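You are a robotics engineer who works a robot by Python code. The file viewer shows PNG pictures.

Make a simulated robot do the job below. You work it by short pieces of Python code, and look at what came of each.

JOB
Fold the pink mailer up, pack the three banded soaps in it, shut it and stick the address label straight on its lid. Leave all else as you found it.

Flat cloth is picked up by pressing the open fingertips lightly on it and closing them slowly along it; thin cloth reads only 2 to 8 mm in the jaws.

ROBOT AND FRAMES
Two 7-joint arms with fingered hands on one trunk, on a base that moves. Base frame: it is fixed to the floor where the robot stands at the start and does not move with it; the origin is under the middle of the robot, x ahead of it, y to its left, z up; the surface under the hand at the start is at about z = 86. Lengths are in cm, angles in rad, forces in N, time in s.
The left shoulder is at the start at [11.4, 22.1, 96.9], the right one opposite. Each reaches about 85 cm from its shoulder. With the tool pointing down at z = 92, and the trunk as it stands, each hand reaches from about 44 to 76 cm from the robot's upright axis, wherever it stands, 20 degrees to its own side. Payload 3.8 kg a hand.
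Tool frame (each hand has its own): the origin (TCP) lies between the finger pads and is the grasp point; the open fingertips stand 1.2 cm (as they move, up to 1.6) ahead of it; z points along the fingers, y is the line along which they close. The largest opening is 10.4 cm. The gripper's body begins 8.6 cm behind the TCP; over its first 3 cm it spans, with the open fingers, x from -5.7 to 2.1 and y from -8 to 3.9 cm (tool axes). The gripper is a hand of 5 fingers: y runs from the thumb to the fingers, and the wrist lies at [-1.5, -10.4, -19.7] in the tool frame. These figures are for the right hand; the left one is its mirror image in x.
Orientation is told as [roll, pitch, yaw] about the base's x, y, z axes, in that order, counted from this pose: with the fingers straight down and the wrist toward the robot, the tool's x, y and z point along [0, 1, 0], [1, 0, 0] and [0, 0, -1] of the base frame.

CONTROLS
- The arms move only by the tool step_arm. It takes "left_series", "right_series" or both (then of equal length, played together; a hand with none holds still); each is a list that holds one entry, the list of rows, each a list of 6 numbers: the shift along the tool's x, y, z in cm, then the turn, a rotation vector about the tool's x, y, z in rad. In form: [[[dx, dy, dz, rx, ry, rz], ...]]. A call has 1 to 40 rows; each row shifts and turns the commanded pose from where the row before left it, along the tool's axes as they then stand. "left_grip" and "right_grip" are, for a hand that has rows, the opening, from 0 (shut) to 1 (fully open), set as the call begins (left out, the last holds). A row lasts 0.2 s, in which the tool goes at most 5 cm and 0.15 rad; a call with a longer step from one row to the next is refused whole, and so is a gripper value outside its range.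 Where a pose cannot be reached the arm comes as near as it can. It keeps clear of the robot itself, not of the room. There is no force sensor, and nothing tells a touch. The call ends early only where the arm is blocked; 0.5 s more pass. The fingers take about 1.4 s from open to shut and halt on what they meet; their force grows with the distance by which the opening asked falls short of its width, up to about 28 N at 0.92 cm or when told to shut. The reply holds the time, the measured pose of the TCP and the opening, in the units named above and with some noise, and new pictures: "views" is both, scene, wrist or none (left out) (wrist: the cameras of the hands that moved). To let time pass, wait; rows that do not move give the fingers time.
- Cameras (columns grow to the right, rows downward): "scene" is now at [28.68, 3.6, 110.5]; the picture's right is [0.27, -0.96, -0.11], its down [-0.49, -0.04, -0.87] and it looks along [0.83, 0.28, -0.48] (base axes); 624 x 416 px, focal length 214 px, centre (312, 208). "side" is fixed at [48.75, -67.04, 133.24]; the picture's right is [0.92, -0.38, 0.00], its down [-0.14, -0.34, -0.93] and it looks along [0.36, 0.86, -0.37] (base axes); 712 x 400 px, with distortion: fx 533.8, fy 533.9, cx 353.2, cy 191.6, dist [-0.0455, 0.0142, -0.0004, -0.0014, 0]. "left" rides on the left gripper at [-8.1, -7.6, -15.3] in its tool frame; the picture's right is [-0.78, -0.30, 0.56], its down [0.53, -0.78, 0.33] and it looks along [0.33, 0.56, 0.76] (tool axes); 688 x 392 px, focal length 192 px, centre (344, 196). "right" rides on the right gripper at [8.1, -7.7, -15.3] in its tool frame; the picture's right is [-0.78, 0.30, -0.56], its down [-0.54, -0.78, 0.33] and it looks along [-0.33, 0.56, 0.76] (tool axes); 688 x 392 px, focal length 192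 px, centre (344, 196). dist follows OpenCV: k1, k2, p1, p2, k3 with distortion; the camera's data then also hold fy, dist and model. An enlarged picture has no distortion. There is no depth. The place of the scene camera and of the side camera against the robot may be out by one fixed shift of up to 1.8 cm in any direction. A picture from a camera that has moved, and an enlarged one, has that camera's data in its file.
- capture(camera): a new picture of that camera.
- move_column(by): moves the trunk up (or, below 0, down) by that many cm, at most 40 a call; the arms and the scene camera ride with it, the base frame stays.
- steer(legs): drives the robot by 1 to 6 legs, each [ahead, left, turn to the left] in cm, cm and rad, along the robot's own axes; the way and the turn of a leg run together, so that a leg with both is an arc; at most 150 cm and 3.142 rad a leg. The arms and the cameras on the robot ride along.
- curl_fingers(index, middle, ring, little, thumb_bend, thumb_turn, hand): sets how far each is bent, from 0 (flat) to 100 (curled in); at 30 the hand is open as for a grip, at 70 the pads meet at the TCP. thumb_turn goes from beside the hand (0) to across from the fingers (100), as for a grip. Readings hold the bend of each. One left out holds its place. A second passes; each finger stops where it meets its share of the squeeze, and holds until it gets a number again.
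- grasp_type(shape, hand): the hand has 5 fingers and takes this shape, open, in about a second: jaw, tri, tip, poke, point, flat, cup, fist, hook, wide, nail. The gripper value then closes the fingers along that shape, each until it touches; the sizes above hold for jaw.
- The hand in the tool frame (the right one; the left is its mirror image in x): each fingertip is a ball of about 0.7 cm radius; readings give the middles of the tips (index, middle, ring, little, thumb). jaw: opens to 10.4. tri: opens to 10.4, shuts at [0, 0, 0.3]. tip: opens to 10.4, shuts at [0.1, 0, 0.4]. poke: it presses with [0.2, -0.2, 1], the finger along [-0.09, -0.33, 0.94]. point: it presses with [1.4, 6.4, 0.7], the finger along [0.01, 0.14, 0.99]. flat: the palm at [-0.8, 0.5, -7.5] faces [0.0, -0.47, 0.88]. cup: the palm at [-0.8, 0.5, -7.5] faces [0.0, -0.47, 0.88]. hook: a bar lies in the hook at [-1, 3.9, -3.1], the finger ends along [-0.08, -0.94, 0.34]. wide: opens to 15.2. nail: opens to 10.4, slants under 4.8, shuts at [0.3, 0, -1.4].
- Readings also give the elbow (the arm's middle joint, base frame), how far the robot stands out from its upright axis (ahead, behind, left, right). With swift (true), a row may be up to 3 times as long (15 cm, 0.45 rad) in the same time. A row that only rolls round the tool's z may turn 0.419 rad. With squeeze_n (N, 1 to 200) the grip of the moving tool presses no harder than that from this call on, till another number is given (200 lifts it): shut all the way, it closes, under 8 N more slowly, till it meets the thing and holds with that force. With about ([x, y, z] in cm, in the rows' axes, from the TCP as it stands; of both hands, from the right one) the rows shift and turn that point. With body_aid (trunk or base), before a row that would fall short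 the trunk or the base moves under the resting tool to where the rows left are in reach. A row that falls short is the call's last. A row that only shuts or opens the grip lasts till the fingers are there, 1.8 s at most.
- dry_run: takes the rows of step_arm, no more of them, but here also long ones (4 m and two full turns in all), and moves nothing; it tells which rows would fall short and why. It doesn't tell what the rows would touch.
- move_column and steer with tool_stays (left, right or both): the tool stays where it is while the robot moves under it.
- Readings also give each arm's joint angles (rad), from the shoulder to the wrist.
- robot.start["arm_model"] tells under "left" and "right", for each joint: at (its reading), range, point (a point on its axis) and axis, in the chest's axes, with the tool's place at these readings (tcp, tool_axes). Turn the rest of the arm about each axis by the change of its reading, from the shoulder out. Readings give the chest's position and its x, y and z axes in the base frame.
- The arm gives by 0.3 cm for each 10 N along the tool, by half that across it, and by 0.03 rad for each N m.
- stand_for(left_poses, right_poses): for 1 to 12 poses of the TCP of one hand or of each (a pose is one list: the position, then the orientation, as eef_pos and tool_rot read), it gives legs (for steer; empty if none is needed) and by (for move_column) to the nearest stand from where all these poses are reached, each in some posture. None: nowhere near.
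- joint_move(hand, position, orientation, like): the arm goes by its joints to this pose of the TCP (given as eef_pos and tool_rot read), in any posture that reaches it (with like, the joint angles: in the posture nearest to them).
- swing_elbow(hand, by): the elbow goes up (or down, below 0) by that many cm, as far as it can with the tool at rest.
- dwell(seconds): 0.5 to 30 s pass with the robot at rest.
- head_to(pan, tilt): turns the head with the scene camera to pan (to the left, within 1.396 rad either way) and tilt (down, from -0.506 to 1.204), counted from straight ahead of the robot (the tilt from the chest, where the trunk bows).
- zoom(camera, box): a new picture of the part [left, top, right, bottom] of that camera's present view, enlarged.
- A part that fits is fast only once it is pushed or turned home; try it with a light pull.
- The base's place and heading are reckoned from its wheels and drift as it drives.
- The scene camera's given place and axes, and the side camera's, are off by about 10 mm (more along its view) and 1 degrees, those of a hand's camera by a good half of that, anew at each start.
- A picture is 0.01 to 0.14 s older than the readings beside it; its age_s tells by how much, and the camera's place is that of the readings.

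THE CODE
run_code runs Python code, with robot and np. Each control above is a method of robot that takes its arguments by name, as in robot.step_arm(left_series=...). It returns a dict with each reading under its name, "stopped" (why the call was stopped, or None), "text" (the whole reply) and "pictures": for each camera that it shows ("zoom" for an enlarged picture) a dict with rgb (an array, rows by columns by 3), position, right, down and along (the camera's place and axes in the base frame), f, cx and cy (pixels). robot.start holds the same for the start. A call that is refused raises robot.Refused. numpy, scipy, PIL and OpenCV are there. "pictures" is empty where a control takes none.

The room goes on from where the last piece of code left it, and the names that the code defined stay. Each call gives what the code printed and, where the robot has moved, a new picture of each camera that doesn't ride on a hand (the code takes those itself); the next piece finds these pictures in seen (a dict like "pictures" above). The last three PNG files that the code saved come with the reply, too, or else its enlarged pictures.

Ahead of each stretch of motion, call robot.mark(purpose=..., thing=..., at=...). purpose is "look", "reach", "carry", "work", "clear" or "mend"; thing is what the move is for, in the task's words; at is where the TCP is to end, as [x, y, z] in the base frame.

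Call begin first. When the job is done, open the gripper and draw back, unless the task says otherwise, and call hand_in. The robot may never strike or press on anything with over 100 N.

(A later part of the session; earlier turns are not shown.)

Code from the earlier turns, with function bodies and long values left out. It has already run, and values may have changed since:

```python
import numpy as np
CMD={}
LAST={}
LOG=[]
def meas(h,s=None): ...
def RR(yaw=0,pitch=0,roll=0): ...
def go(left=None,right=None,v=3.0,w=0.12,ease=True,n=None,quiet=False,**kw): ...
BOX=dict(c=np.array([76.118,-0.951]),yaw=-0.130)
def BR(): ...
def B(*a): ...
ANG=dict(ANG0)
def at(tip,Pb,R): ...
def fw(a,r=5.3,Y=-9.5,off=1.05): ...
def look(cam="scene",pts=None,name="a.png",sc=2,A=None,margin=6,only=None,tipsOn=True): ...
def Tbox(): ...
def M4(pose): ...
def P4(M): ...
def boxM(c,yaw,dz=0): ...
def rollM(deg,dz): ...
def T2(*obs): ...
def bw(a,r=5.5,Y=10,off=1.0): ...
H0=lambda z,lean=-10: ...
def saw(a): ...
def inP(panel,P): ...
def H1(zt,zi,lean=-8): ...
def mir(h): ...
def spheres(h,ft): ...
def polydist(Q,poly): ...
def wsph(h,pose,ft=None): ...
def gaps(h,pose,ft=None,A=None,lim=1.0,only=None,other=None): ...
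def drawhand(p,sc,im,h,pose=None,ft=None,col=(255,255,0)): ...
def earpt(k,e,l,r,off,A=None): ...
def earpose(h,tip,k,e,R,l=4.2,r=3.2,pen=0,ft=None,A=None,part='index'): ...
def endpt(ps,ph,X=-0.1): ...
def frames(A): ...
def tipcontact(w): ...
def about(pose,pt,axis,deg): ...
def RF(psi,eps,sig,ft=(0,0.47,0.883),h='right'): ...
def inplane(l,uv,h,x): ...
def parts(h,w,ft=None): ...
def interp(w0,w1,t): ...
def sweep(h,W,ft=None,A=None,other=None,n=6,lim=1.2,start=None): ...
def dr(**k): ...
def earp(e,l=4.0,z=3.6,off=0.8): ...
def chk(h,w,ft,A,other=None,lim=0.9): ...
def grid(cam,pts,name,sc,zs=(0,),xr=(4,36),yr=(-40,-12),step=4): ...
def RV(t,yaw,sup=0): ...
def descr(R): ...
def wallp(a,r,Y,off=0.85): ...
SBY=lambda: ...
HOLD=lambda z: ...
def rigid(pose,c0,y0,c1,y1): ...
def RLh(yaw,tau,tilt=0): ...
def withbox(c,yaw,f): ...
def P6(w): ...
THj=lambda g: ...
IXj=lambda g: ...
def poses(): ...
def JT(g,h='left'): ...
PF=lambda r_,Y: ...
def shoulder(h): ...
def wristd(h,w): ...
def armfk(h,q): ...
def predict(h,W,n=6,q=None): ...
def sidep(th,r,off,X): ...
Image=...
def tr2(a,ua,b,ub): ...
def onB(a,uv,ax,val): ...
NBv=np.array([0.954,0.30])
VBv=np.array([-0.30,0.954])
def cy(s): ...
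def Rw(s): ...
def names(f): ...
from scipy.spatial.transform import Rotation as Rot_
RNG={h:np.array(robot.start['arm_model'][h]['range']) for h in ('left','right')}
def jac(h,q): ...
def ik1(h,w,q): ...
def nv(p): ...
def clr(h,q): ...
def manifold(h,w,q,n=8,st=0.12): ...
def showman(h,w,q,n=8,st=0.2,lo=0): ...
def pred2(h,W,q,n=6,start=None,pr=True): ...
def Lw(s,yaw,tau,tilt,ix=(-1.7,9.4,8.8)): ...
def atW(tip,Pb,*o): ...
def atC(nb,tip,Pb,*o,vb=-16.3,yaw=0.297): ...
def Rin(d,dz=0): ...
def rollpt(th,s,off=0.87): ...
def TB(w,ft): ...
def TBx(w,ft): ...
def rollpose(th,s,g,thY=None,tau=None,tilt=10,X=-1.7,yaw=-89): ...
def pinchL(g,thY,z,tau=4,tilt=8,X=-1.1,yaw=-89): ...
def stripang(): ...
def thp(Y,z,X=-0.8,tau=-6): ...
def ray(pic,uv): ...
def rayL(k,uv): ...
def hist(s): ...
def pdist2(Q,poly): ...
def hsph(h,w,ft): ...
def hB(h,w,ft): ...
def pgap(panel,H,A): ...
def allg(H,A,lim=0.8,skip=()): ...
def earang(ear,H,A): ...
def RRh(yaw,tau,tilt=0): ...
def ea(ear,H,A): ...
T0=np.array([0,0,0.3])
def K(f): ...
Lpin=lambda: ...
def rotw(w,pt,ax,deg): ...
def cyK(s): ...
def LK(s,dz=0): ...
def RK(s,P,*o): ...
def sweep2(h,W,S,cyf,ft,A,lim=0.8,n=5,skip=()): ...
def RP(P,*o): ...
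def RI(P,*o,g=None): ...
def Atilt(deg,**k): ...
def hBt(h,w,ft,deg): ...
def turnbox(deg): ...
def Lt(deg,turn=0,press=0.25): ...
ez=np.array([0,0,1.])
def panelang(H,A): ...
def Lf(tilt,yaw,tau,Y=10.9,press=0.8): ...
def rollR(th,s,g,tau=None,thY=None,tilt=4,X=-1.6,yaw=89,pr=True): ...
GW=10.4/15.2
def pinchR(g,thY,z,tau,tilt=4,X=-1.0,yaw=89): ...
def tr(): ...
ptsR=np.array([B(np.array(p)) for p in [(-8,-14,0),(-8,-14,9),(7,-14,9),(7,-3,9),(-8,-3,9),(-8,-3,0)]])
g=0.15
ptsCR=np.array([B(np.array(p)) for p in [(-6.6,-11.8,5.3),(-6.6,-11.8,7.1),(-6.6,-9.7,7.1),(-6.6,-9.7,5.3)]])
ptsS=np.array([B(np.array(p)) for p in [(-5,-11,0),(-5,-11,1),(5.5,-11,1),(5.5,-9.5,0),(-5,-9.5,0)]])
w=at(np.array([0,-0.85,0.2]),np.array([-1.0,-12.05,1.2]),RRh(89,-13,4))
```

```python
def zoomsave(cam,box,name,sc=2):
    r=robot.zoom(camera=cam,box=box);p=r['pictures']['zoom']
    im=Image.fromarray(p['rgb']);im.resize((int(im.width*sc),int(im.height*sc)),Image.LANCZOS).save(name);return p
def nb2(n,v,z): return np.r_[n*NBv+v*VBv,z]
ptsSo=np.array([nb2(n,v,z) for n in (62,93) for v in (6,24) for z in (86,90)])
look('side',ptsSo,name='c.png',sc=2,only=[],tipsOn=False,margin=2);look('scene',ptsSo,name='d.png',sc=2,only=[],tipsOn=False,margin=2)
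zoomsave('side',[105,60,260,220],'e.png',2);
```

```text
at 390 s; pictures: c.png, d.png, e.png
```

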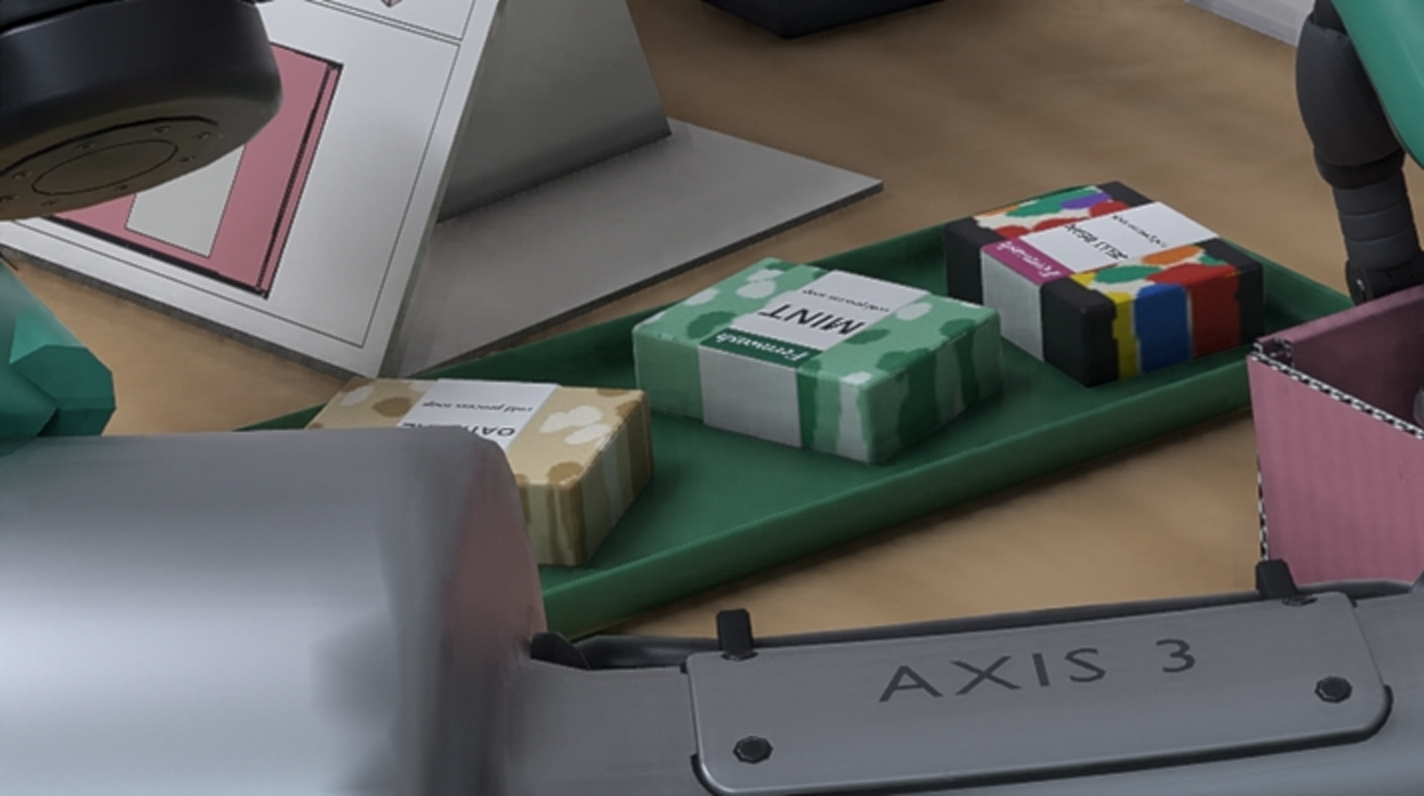

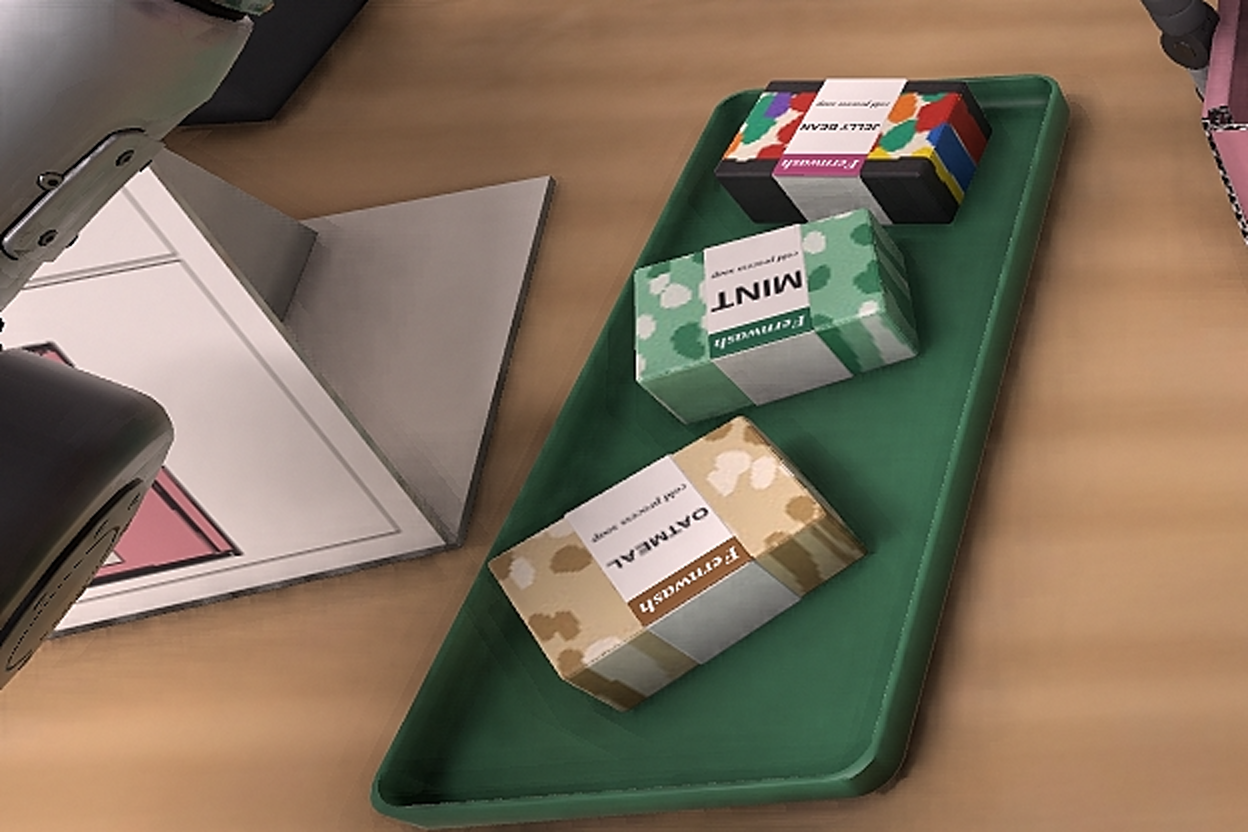

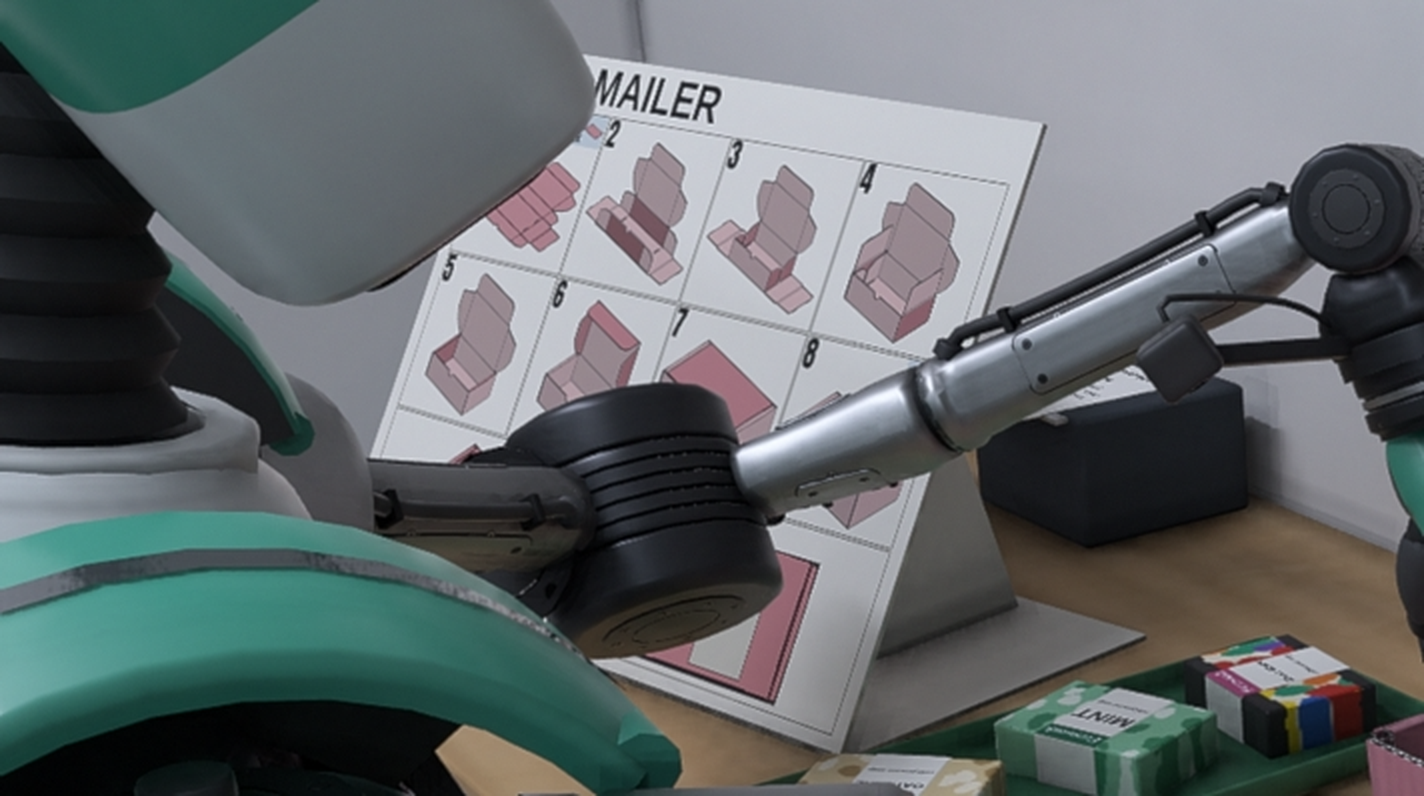

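```python
from scipy.optimize import least_squares as lsq
# corner code: (left +1/right -1, far +1/near -1, top 1/bottom 0)
SO={'oat':[('d',(488,562),1,1,1),('d',(742,414),-1,1,1),('d',(823,508),-1,-1,1),('d',(563,678),1,-1,1),('d',(624,710),1,-1,0),('d',(866,552),-1,-1,0),('c',(357,377),1,1,1),('c',(648,392),-1,1,1),('c',(580,484),-1,-1,1),('c',(584,565),-1,-1,0),('c',(653,478),-1,1,0)],
'mint':[('d',(634,268),1,1,1),('d',(868,207),-1,1,1),('d',(884,298),-1,-1,1),('d',(637,378),1,-1,1),('d',(683,422),1,-1,0),('d',(919,356),-1,-1,0),('c',(632,327),1,-1,1),('c',(868,383),-1,-1,1),('c',(1000,312),-1,1,1),('c',(770,257),1,1,1),('c',(872,463),-1,-1,0),('c',(637,403),1,-1,0)],
'jelly':[('d',(770,82),1,1,1),('d',(966,82),-1,1,1),('d',(926,175),-1,-1,1),('d',(716,173),1,-1,1),('d',(752,222),1,-1,0),('d',(953,222),-1,-1,0),('c',(944,222),1,-1,1),('c',(1085,303),-1,-1,1),('c',(1263,263),-1,1,1),('c',(1115,180),1,1,1),('c',(1088,386),-1,-1,0)]}
def scorner(p,l,f,t):
    x_,y_,yw,L_,W_,H_,z0=p;c_,s_=np.cos(yw),np.sin(yw)
    return np.array([x_+c_*f*W_/2-s_*l*L_/2,y_+s_*f*W_/2+c_*l*L_/2,z0+t*H_])
def fitsoap(obs,p0,fixz=None):
    R_=[rayL(k,uv) for k,uv,*_ in obs]
    def f(p):
        o=[np.cross(scorner(p,*ob[2:])-r0,d) for ob,(r0,d) in zip(obs,R_)]
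        return np.r_[np.ravel(o),0 if fixz is None else 10*(p[6]-fixz)]
    s=lsq(f,p0);return s.x,np.round(np.linalg.norm(s.fun[:-1].reshape(-1,3),axis=1),2)
SOAP={}
for k,p0 in [('oat',(62,34,.8)),('mint',(72,37,.6)),('jelly',(81,39,.3))]:
    p,res_=fitsoap(SO[k],list(p0)+[8.5,5.7,2.8,86.5]);SOAP[k]=p
    print(k,np.round(p,2),np.round(nv(np.r_[p[:2],0])[:2],1),round(np.degrees(p[2]-0.3047)),res_)
for nm,uv in [('tray NL',(378,800)),('tray NR',(885,775)),('tray FR',(1058,78)),('tray FL',(728,95))]:
    r0,d=rayL('d',uv);print(nm,np.round(nv(r0+d*(87.6-r0[2])/d[2]),1))
for nm,uv in [('card foot',(458,547)),('base far',(552,178)),('card bottom left',(55,634))]:
    r0,d=rayL('d',uv);print(nm,np.round(nv(r0+d*(86.3-r0[2])/d[2]),1))
```

```text
oat [61.7  34.06  1.04  7.77  5.4   2.32 86.53] [69.1 14. ] 42 [0.07 0.09 0.09 0.09 0.04 0.04 0.04 0.02 0.09 0.07 0.14]
mint [71.54 37.18  0.64  7.84  5.55  2.25 86.75] [79.4 14. ] 19 [0.05 0.01 0.33 0.08 0.08 0.08 0.1  0.05 0.1  0.06 0.09 0.13]
jelly [80.02 39.15  0.22  7.82  5.51  2.21 86.79] [88.1 13.3] -5 [0.04 0.05 0.09 0.08 0.06 0.04 0.01 0.16 0.08 0.02 0.05]
tray NL [61.6 19.9 87.6]
tray NR [61.3  6.1 87.6]
tray FR [92.6  6.6 87.6]
tray FL [92.6 20.  87.6]
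card foot [71.2 22.9 86.3]
base far [89.6 27.  86.3]
card bottom left [68.8 34.1 86.3]
at 390 s; pictures: none, as the robot has not moved
```

```python
ANG.update(oR=90,sR=81,iR=99,eFR=90,eBR=90,F=84,Bk=84,lid=4)
print([ (s['left_finger_gap'],s['left_fingertips']) for s in LOG if s['left_shape']=='jaw' and s['left_finger_gap']>7][-2:])
for gg in (0.75,0.86):
    ft=JT(gg,'left');print(np.round(ft,1).tolist())
    for tau,X in [(0,0),(-5,0),(-5,0.4),(-10,0)]:
        w=at(T0,np.array([X,0,1.6]),RLh(0,tau));H=hB('left',w,ft)
        print(gg,tau,X,np.round(TBx(w,ft)[[0,4]],1).tolist(),allg(H,ANG,2.0,('base',)))
C_,R_,N_=wsph('left',(np.zeros(3),np.eye(3)),JT(0.8,'left'))
for n_ in ('middle','thumb'): print(n_,np.round(np.c_[C_[N_==n_],R_[N_==n_]][::2],1).tolist())
```

```text
[(9.56, [[-0.58, 5.88, 0.19], [1.09, 6.24, 0.31], [2.88, 6.28, -0.09], [4.6, 5.93, -2.1], [-0.6, -5.46, 0.31]]), (9.54, [[-0.55, 5.73, 0.35], [1.12, 5.22, 0.38], [2.72, 5.09, 0.22], [4.3, 4.75, -1.34], [-0.07, -5.79, 0.16]])]
[[-0.6, 4.6, 0.4], [1.1, 4.6, 0.4], [2.8, 4.7, 0.0], [4.2, 4.5, -1.7], [0.0, -4.7, 0.3]]
0.75 0 0 [[4.6, -0.6, 1.5], [-4.7, -0.0, 1.6]] {'F': (0.1, 'thumb'), 'Bk': (0.5, 'middle'), 'lid': (0.6, 'middle')}
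0.75 -5 0 [[4.6, -0.6, 1.1], [-4.7, -0.0, 2.0]] {'F': (0.4, 'thumb'), 'Bk': (0.1, 'middle'), 'lid': (0.6, 'middle')}
0.75 -5 0.4 [[5.0, -0.6, 1.1], [-4.3, 0.0, 2.0]] {'F': (0.8, 'thumb'), 'Bk': (-0.3, 'middle'), 'lid': (0.2, 'middle')}
0.75 -10 0 [[4.5, -0.6, 0.8], [-4.6, 0.0, 2.4]] {'F': (0.7, 'thumb'), 'Bk': (-0.3, 'middle'), 'lid': (0.4, 'middle')}
[[-0.6, 5.2, 0.4], [1.1, 5.2, 0.4], [2.8, 5.3, 0.0], [4.2, 5.0, -1.8], [0.0, -5.3, 0.3]]
0.86 0 0 [[5.2, -0.6, 1.5], [-5.3, -0.0, 1.6]] {'F': (-0.3, 'thumb'), 'Bk': (0.4, 'middle'), 'lid': (0.5, 'middle')}
0.86 -5 0 [[5.1, -0.6, 1.1], [-5.3, 0.0, 2.1]] {'F': (0.0, 'thumb'), 'Bk': (-0.1, 'middle'), 'lid': (0.4, 'middle')}
0.86 -5 0.4 [[5.5, -0.6, 1.1], [-4.9, 0.0, 2.1]] {'F': (0.4, 'thumb'), 'Bk': (-0.5, 'middle'), 'lid': (0.0, 'middle')}
0.86 -10 0 [[5.1, -0.6, 0.7], [-5.2, 0.0, 2.5]] {'F': (0.4, 'thumb'), 'Bk': (-0.4, 'middle'), 'lid': (0.3, 'middle')}
middle [[1.1, 2.9, -8.1, 1.0], [1.1, 3.6, -7.2, 0.9], [1.1, 4.2, -6.3, 0.9], [1.1, 4.9, -5.4, 0.9], [1.1, 5.5, -4.6, 0.8], [1.1, 5.8, -4.1, 0.8], [1.1, 5.6, -3.1, 0.8], [1.1, 5.4, -2.1, 0.7], [1.1, 5.2, -1.1, 0.7], [1.1, 5.0, -0.1, 0.6]]
thumb [[-1.3, -3.3, -10.3, 1.8], [-1.2, -3.8, -9.4, 1.7], [-1.1, -4.2, -8.5, 1.5], [-1.0, -4.7, -7.6, 1.4], [-0.9, -5.2, -6.7, 1.2], [-0.8, -5.6, -5.8, 1.1], [-0.7, -5.7, -5.3, 1.0], [-0.6, -5.8, -4.3, 0.9], [-0.5, -6.0, -3.3, 0.9], [-0.3, -6.1, -2.3, 0.8], [-0.3, -5.9, -1.8, 0.8], [-0.1, -5.4, -0.7, 0.7], [0.0, -5.0, 0.3, 0.6]]
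at 390 s; pictures: none, as the robot has not moved
```

```python
def RN(yaw,tau=0,lean=0):
    # yaw from NB; lean>0: wrist leans to tool +x
    R=RR(0.3047+np.radians(yaw),-np.radians(tau),0)
    return R@Rot_.from_euler('y',-lean,degrees=True).as_matrix()
print(np.round(RN(0,0,20)@np.array([0,0,-1]),2))
cardP=np.array([[71.2+11.5*t-0.21*u,22.9+3.5*t+0.98*u,86.3+25.7*t] for t in np.linspace(0,1,20) for u in np.arange(0,28,2)])
def hcard(h,w,ft):
    C_,R_,N_=wsph(h,w,ft);Cn=np.c_[C_[:,:2]@NBv,C_[:,:2]@VBv,C_[:,2]]
    d=np.linalg.norm(Cn[:,None]-cardP[None],axis=2).min(1)-R_;return str(N_[d.argmin()]),round(float(d.min()),1)
def sg(k,flip,lean=0,dz=0,tau=0):
    p=SOAP[k];yaw=np.degrees(p[2]-0.3047)+(90 if not flip else -90)
    return at0(T0,np.array([p[0],p[1],88.05+dz]),RN(yaw,tau,lean))
def at0(tip,P,R): return (P-R@tip,R)
qL=np.array(LAST['left_joint angles']);qR=np.array(LAST['right_joint angles'])
ft=JT(0.9,'left');ftr=JT(0.9,'right')
up=lambda w,d:(w[0]+d*ez,w[1])
pl=lambda Y,lean=0,dz=0: at0(T0,B(np.array([0,Y,1.45+dz])),RN(np.degrees(BOX['yaw']-0.3047),0,lean))
for k,flip,lean in [('oat',1,0),('mint',0,0),('jelly',0,0),('oat',0,0)]:
    print('LEFT',k,flip,hcard('left',sg(k,flip,lean),ft),allg(hB('left',sg(k,flip,lean),ft),ANG,3))
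    pred2('left',[up(CMD['left'],6),pl(3,lean,9),sg(k,flip,lean,9),sg(k,flip,lean)][1:],qL,start=CMD['left'])
```

```text
[-0.1   0.33  0.94]
LEFT oat 1 ('palm', 7.0) {}
0 el [ 65.3  16.2 100.5] wr [ 78.7  -9.  116.9] [ 1.4   0.33 -0.88  1.66  0.6  -1.8   0.94] clr [3.9 6.9 5.3 9. ] 
1 el [ 39.9  39.2 100.6] wr [ 63.2  22.7 117.1] [-0.09  1.22  0.72  2.37  1.69 -1.45 -0.1 ] clr [3.7 6.  5.8 9. ] 
2 el [36.2 37.5 96.3] wr [ 63.2  22.7 108.1] [-0.26  1.05  0.61  2.41  1.45 -1.33 -0.23] clr [9.  9.  8.6 9. ] 
LEFT mint 0 ('middle', 4.2) {}
0 el [ 65.3  16.2 100.5] wr [ 78.7  -9.  116.9] [ 1.4   0.33 -0.88  1.66  0.6  -1.8   0.94] clr [3.9 6.9 5.3 9. ] 
1 el [62.4 21.1 96.7] wr [ 81.5   3.7 117.1] [ 1.2   0.48 -0.54  1.72  0.25 -2.81  2.08] clr [1.5 4.5 5.7 9. ] 
2 el [59.1 21.5 91.8] wr [ 81.5   3.7 108.1] [ 0.98  0.48 -0.52  1.75  0.22 -2.65  2.17] clr [-1.1 -0.4  5.5  9. ] 
LEFT jelly 0 ('little', 10.1) {'wL': (0.2, 'cam')}
0 el [ 65.3  16.2 100.5] wr [ 78.7  -9.  116.9] [ 1.4   0.33 -0.88  1.66  0.6  -1.8   0.94] clr [3.9 6.9 5.3 9. ] 
1 el [ 63.9  21.3 100.5] wr [ 85.7   3.  117.1] [ 1.36  0.5  -0.72  1.51  0.31 -2.43  1.75] clr [4.7 8.  5.7 9. ] 
2 el [61.7 22.  96. ] wr [ 85.7   3.  108.1] [ 1.17  0.52 -0.73  1.54  0.29 -2.3   1.84] clr [1.2 3.8 4.6 9. ] 
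LEFT oat 0 ('index', 6.5) {}
0 el [ 65.3  16.2 100.5] wr [ 78.7  -9.  116.9] [ 1.4   0.33 -0.88  1.66  0.6  -1.8   0.94] clr [3.9 6.9 5.3 9. ] 
1 el [59.8 19.5 91.6] wr [ 75.    5.2 117.1] [ 0.98  0.39 -0.31  2.    0.09 -3.17  2.33] clr [-1.3 -0.6  6.1  9. ] 
2 el [54.5 19.2 86.4] wr [ 75.    5.2 108.1] [ 0.72  0.36 -0.28  2.04  0.03 -2.97  2.39] clr [-1.1 -3.9  6.5  9. ]
at 390 s; pictures: none, as the robot has not moved
```

```python
for k,flip,lean in [('oat',0,0),('mint',0,0),('mint',0,10),('jelly',0,10),('jelly',0,20)]:
    w=sg(k,flip,lean)
    print('RIGHT',k,lean,hcard('right',w,ftr),allg(hB('right',w,ftr),ANG,3),round(wristd('right',w),1))
    pred2('right',[pl(-3,lean,9),sg(k,flip,lean,9),w],qR,start=CMD['right'])
```

```text
Traceback (most recent call last):
  File "code257", line 4, in <module>
    print('RIGHT',k,lean,hcard('right',w,ftr),allg(hB('right',w,ftr),ANG,3),round(wristd('right',w),1))
                                                                            ~~~~~^^^^^^^^^^^^^^^^^^^^^
TypeError: type tuple doesn't define __round__ method
at 390 s; pictures: none, as the robot has not moved
```

```python
for k,flip,lean in [('oat',0,0),('mint',0,0),('mint',0,10),('jelly',0,10),('jelly',0,20)]:
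    w=sg(k,flip,lean)
    print('RIGHT',k,lean,hcard('right',w,ftr),allg(hB('right',w,ftr),ANG,3),wristd('right',w))
    pred2('right',[pl(-3,lean,9),sg(k,flip,lean,9),w],qR,start=CMD['right'])
print(RNG['right'].tolist())
```

```text
RIGHT oat 0 ('little', 4.0) {} (58.9, [77.2, 7.3, 108.0])
0 el [ 59.8 -44.9 116.4] wr [ 78.7 -18.  116.9] [ 2.05  0.44 -1.69  1.59  1.24 -1.26  1.14] clr [9. 9. 9. 9.] 
1 el [ 60.6 -20.6 111.3] wr [ 77.2   7.2 117.1] [ 1.83 -0.42 -1.33  0.8   2.05 -1.49 -1.15] clr [9. 9. 9. 9.] 
2 el [ 60.9 -21.4 106.7] wr [ 77.2   7.2 108.1] [ 1.67 -0.39 -1.45  0.85  1.98 -1.38 -1.21] clr [9. 9. 9. 9.] 
RIGHT mint 0 ('middle', 4.9) {} (62.7, [84.3, 4.7, 108.0])
0 el [ 59.8 -44.9 116.4] wr [ 78.7 -18.  116.9] [ 2.05  0.44 -1.69  1.59  1.24 -1.26  1.14] clr [9. 9. 9. 9.] 
1 el [ 59.1 -24.6 122. ] wr [ 79.4   0.8 116.9] [ 5.35 -2.7  -2.16 -0.64  2.99 -4.96  1.88] clr [9. 9. 9. 9.] ERR0.732
2 el [ 56.6 -15.6 116.2] wr [ 82.2   3.5 108. ] [11.39 -2.41  3.24 -0.31  3.78 -5.03  1.73] clr [9. 9. 9. 9.] ERR0.348
RIGHT mint 10 ('middle', 4.5) {} (59.4, [81.0, 3.5, 108.0])
0 el [ 60.7 -42.1 117.2] wr [ 78.7 -14.5 116.9] [ 2.08  0.34 -1.72  1.53  1.2  -1.38  1.1 ] clr [9. 9. 9. 9.] 
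1 el [ 61.3 -22.3 111.5] wr [ 81.    3.5 117. ] [ 1.84 -0.35 -1.35  0.74  1.88 -1.23 -1.  ] clr [9. 9. 9. 9.] 
2 el [ 61.6 -23.1 106.9] wr [ 81.    3.5 108. ] [ 1.68 -0.32 -1.44  0.8   1.83 -1.1  -1.04] clr [9. 9. 9. 9.] 
RIGHT jelly 10 ('index', 11.6) {} (62.6, [85.2, 3.1, 108.0])
0 el [ 60.7 -42.1 117.2] wr [ 78.7 -14.5 116.9] [ 2.08  0.34 -1.72  1.53  1.2  -1.38  1.1 ] clr [9. 9. 9. 9.] 
1 el [ 36.3 -16.4  85. ] wr [ 50.5 -19.6 114.6] [ 3.48 -2.47 -0.71 -2.24  3.14 -1.98 -0.31] clr [9. 9. 9. 9.] ERR2.276
2 el [ 57.6 -15.5 109.6] wr [ 84.8   3.  107.8] [ 5.06 -2.38 -0.4   0.27  4.15 -0.96 -1.18] clr [9. 9. 9. 9.] ERR0.032
RIGHT jelly 20 ('index', 10.7) {} (60.0, [81.8, 3.4, 107.4])
0 el [ 61.4 -39.1 117.7] wr [ 78.7 -11.1 116.2] [ 2.09  0.23 -1.76  1.46  1.16 -1.49  1.04] clr [9. 9. 9. 9.] 
1 el [ 61.1 -21.8 112.1] wr [ 81.8   3.4 116.4] [ 1.87 -0.37 -1.44  0.68  1.62 -0.98 -0.65] clr [9. 9. 9. 9.] 
2 el [ 61.4 -22.5 107.7] wr [ 81.8   3.4 107.4] [ 1.72 -0.35 -1.54  0.73  1.55 -0.85 -0.64] clr [9. 9. 9. 9.] 
[[-1.15192, 2.96706], [-0.40143, 2.56563], [-2.56563, 2.56563], [0.03491, 2.51327], [-2.86234, 2.86234], [-2.00713, 2.00713], [-3.00197, 3.00197]]
at 390 s; pictures: none, as the robot has not moved
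```

```python
g=0.25
thR=np.array([0,-2.0,0.3])
def thpR(Y,z,X=-0.6,tau=-6): return at(thR,np.array([X,-Y,z]),RRh(89,tau,4))
WRr=[at(T0,np.array([-1.0,-10.85,2.3]),RRh(89,-11,4)),thpR(12.7,6.6,-0.8,-8),thpR(12.0,7.9),thpR(10.45,7.8)]
Lc=meas('left');Lo=(CMD['left'][0]+0.8*ez,CMD['left'][1])
print(np.round(TBx(Lc,LAST['left_fingertips']),2).tolist())
WL=[Lo,up(Lo,3.6),up(Lo,5.2),(Lo[0]+6.2*ez-2*BR()[:,0]+2*BR()[:,1],Lo[1])]
pred2('left',WL,np.array(LAST['left_joint angles']))
robot.mark(purpose='work',thing='top of the right wall of the pink mailer, tabs home',at=list(map(float,thpR(10.4,6.1)[0])))
r=go(left=WL[:1],right=WRr[:1],n=3,ease=False,left_grip=g,right_grip=g*GW,squeeze_n=200,quiet=True);tr()
look('left',ptsS,name='c.png',sc=1.5,only=[],tipsOn=False,margin=0.5)
look('scene',name='d.png',sc=1.5)
```

```text
[[-2.72, 10.29, 3.48], [-0.91, 10.24, 3.78], [0.67, 10.21, 4.52], [1.91, 10.04, 5.83], [-2.25, 12.07, 4.17]]
0 el [63.3 22.1 99.7] wr [ 86.4   2.5 112.4] [ 1.33  0.54 -0.82  1.5   1.32 -1.65 -0.8 ] clr [4.2 7.2 5.1 9. ] 
1 el [ 64.   21.6 101.3] wr [ 86.4   2.5 116. ] [ 1.4   0.52 -0.8   1.48  1.34 -1.71 -0.78] clr [4.6 7.7 5.2 9. ] 
2 el [ 64.4  21.3 102.1] wr [ 86.4   2.5 117.6] [ 1.43  0.51 -0.79  1.46  1.36 -1.74 -0.77] clr [6.  9.  5.8 9. ] 
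3 el [ 63.4  23.4 101.8] wr [ 84.4   4.5 118.6] [ 1.4   0.58 -0.76  1.57  1.4  -1.77 -0.73] clr [6.6 9.  5.8 9. ] 
[[-1.49, -9.18, 1.79], [0.19, -9.06, 1.88], [1.76, -9.01, 2.35], [3.18, -8.58, 3.71], [-1.03, -13.01, 2.68]] 2.49
at 391 s; pictures: scene, side, c.png, d.png
```

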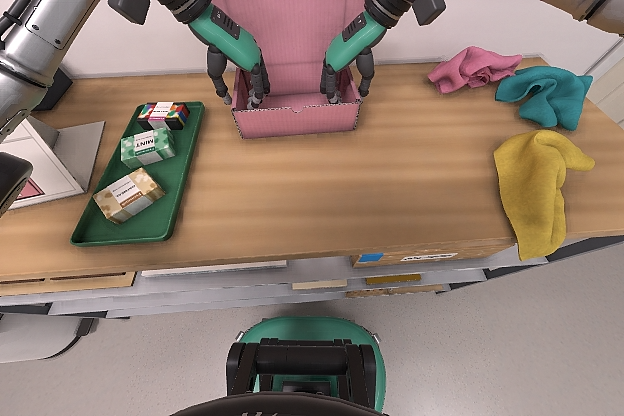

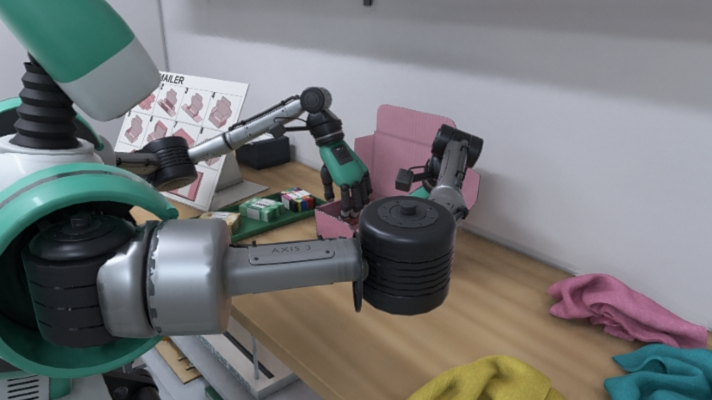

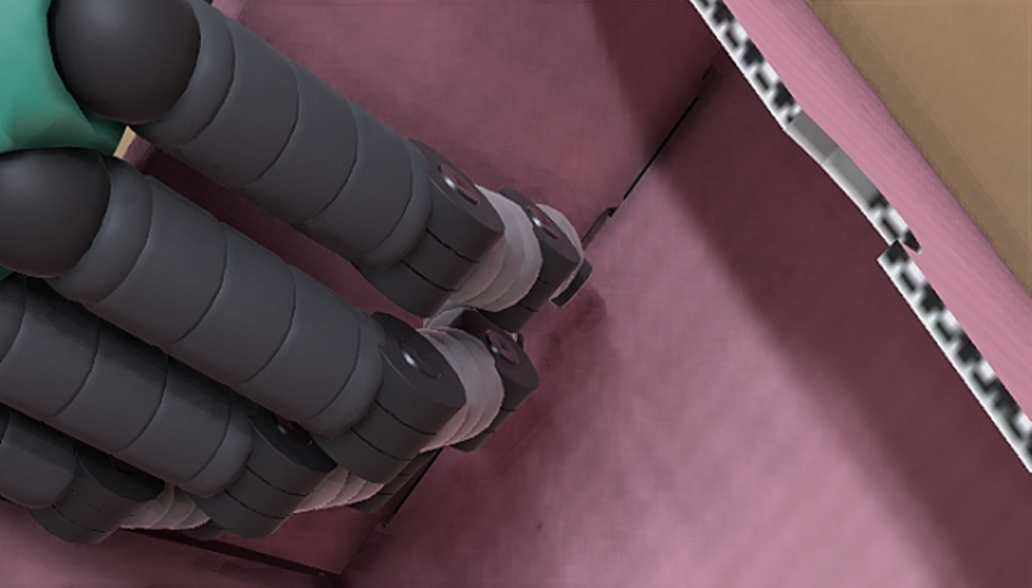

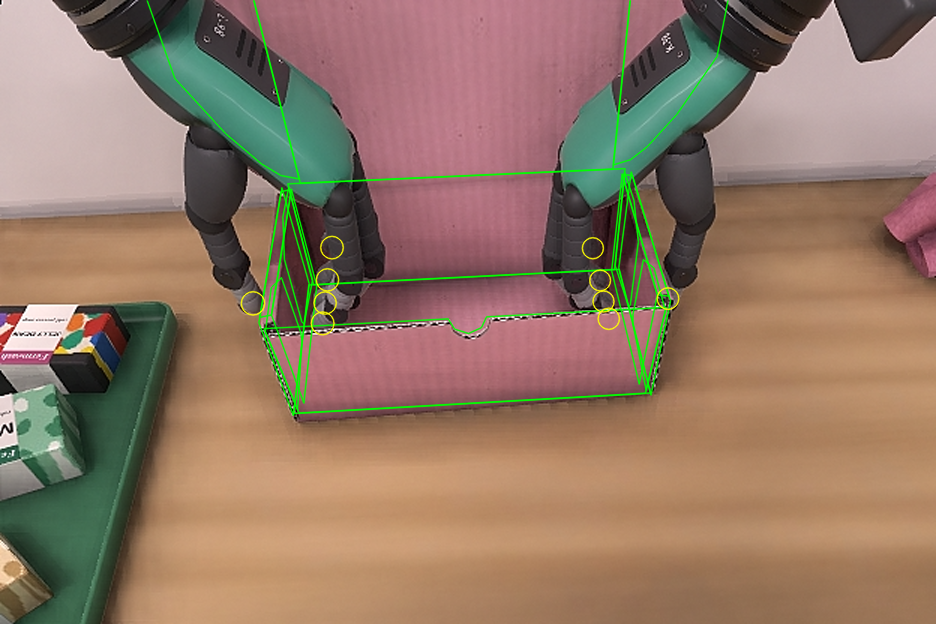

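```python
Lpark=at0(T0,nb2(60,24,101),RN(-48))
WL=[up(Lo,3.6),up(Lo,5.6),at0(T0,nb2(76,6,99),RN(-72,-5,0)),Lpark]
pred2('left',WL,np.array(LAST['left_joint angles']))
WR2=WRr[1:]+[thpR(10.45,7.3)]
dr(left=WL,right=WR2)
```

```text
0 el [ 64.2  21.7 101.2] wr [ 86.4   2.5 116. ] [ 1.4   0.53 -0.8   1.49  1.35 -1.71 -0.77] clr [4.5 7.6 5.1 9. ] 
1 el [ 64.6  21.3 102.1] wr [ 86.4   2.5 118. ] [ 1.44  0.51 -0.79  1.47  1.36 -1.75 -0.76] clr [5.9 9.  5.6 9. ] 
2 el [ 55.5  32.9 100.3] wr [ 74.8  14.7 119.9] [ 1.12  0.96 -0.43  2.    1.64 -1.69 -0.31] clr [6.4 8.  5.6 9. ] 
3 el [35.4 36.2 94.2] wr [ 54.1  32.8 121. ] [-0.16  0.91  1.25  2.35  1.9  -1.93 -0.3 ] clr [9. 9. 9. 9.] 
every row is in reach
left fingertips at the last pose, as now bent (base frame): [[51.3, 39.4, 101.2], [52.1, 40.9, 101.2], [53.0, 42.2, 101.6], [53.9, 43.4, 102.8], [48.0, 41.9, 101.3]]
right fingertips at the last pose, as now bent (base frame): [[90.1, 7.3, 93.2], [91.8, 7.7, 93.3], [93.2, 8.3, 93.8], [94.5, 9.0, 95.1], [91.8, 3.6, 93.7]]
['every row is in reach']
at 391 s; pictures: scene, side
```

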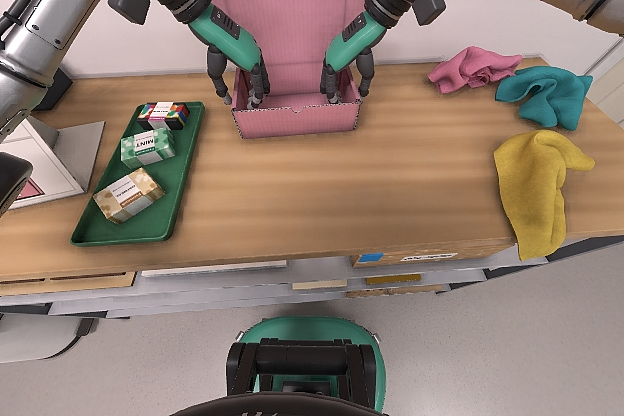

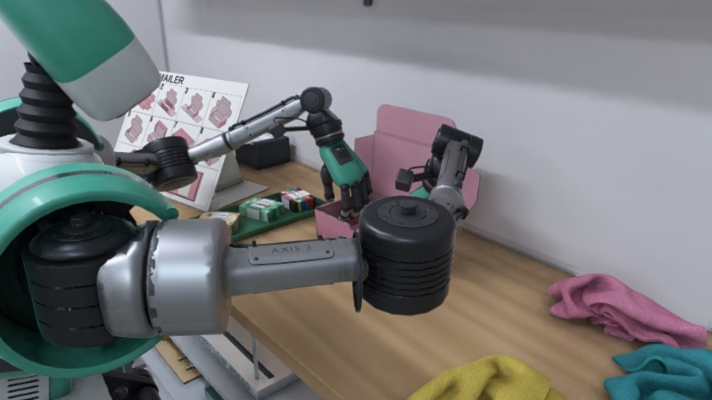

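```python
Lpark=at0(T0,nb2(60,23,97),RN(-48))
WL=[up(Lo,3.6),up(Lo,5.6),at0(T0,nb2(76,6,97.5),RN(-72,-5,0)),Lpark]
WR2=WRr[1:]+[thpR(10.45,7.6)]
r=go(left=WL,right=WR2,v=2.5,w=0.1);tr()
ptsDR=np.array([B(np.array(p)) for p in [(-6.6,-12.8,5.3),(-1,-12.8,8.6),(-1,-9.0,8.6),(-6.6,-9.0,5.3)]])
look('scene',ptsDR,name='d.png',sc=1.5,only=[],tipsOn=False,margin=0.3)
zoomsave('side',[200,105,330,180],'e.png',2);
```

```text
t 396.0 stopped: None
left [50.05, 40.15, 97.54] [0.001, 0.004, -0.53] err [-0.29  0.21  0.24] gap 2.68 bend [60.0, 60.0, 60.0, 61.0, 60.0, 100.0] elbow [21.31, 42.85, 92.12] q [-0.23, 0.8, 1.22, 2.42, 1.82, -1.89, -0.36]
right [91.0, 5.61, 93.97] [-0.067, 0.106, 1.846] err [-0.1  -0.05 -0.15] gap 2.49 bend [60.0, 61.0, 60.0, 60.0, 60.0, 100.0] elbow [71.6, -26.45, 109.94] q [1.81, 0.5, -1.44, 1.2, 1.94, -1.35, -0.97]
[[-1.18, -6.64, 6.91], [0.5, -6.53, 7.01], [2.07, -6.51, 7.49], [3.49, -6.2, 8.88], [-0.71, -10.54, 7.47]] 2.49
at 396 s; pictures: scene, side, d.png, e.png
```

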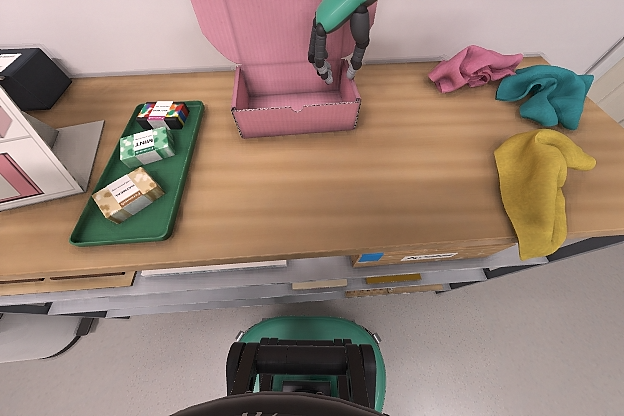

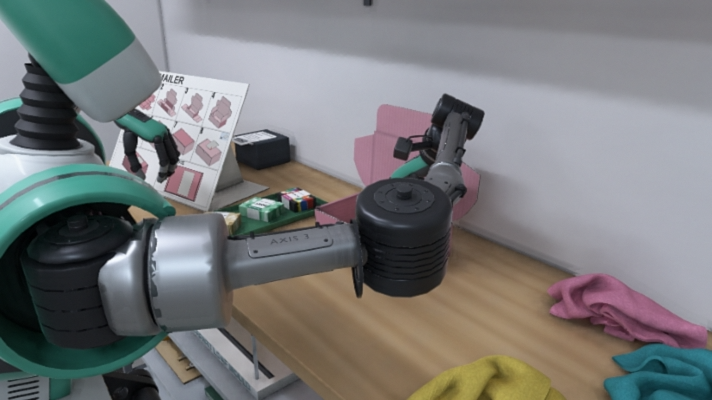

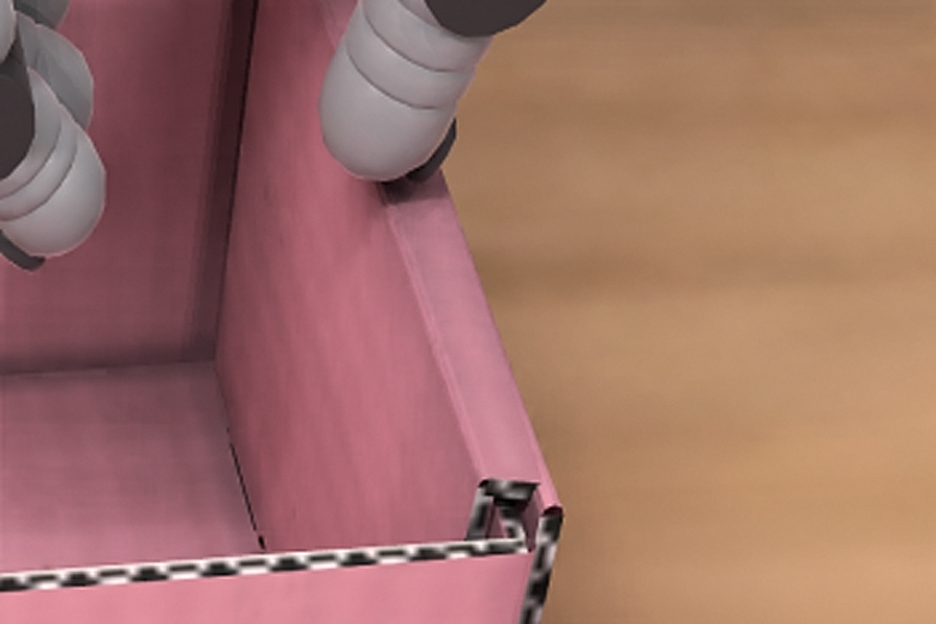

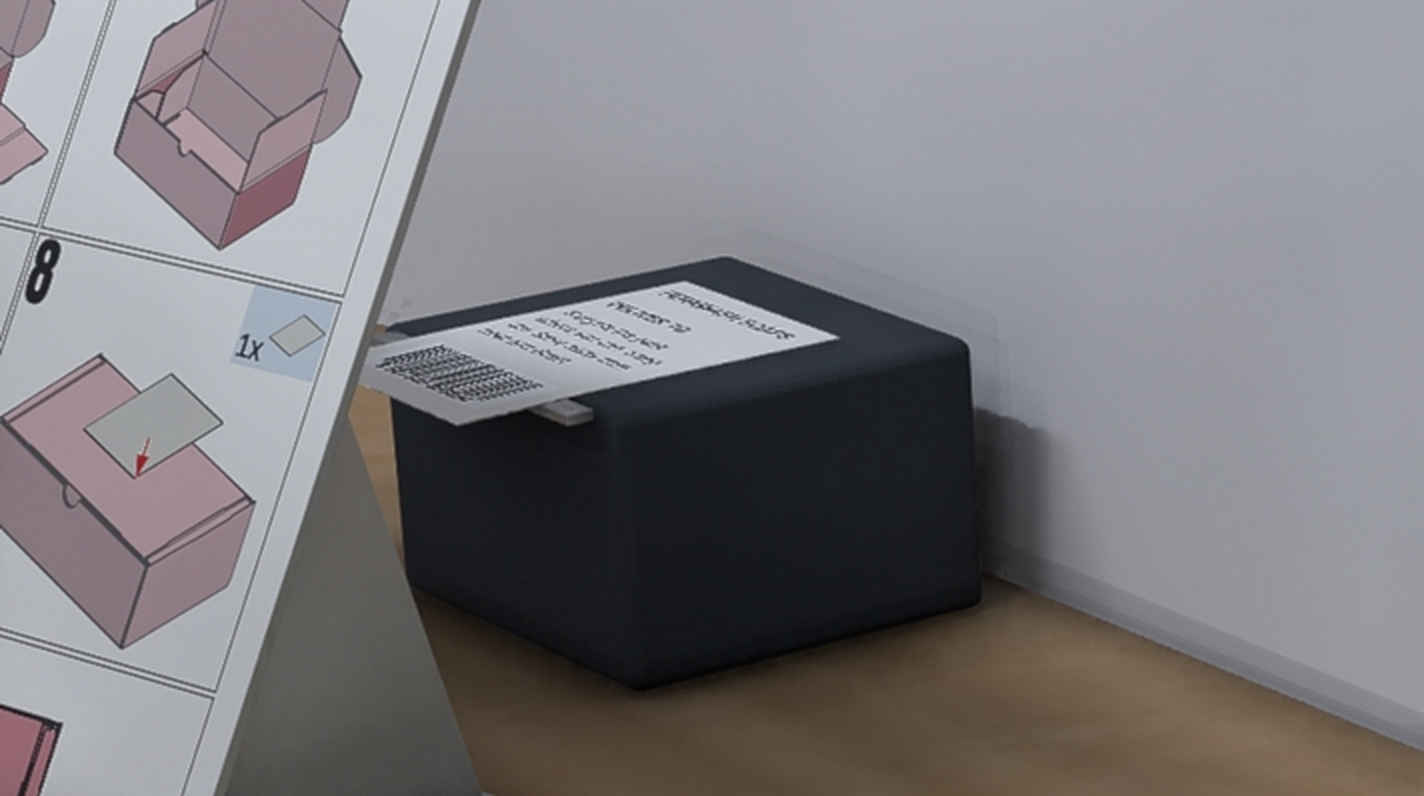

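```python
r=go(right=[thpR(10.45,6.05)],v=0.6,w=0.1);tr()
look('scene',ptsDR,name='d.png',sc=1.5,only=[],tipsOn=False,margin=0.3)
ptsSL=np.array([B(np.array(p)) for p in [(-5,11,0),(-5,11,1),(5.5,11,1),(5.5,9.5,0),(-5,9.5,0)]])
look('right',ptsSL,name='c.png',sc=2,only=[],tipsOn=False,margin=0.5)
look('scene',name='a.png',sc=2)
```

```text
t 397.2 stopped: None
left [49.92, 40.03, 97.57] [0.001, 0.003, -0.533] err [-0.42  0.09  0.27] gap 2.68 bend [60.0, 60.0, 60.0, 61.0, 60.0, 100.0] elbow [21.31, 42.85, 92.12] q [-0.23, 0.8, 1.22, 2.42, 1.81, -1.89, -0.36]
right [90.87, 5.89, 93.76] [-0.076, 0.114, 1.846] err [-0.23  0.23  1.19] gap 2.64 bend [60.0, 61.0, 60.0, 60.0, 59.0, 100.0] elbow [71.42, -26.34, 110.11] q [1.8, 0.49, -1.44, 1.2, 1.92, -1.34, -0.96]
[[-1.22, -6.34, 6.68], [0.46, -6.22, 6.8], [2.03, -6.2, 7.29], [3.44, -5.88, 8.68], [-0.67, -10.22, 7.31]] 2.64
at 397 s; pictures: scene, side, d.png, c.png, a.png
```

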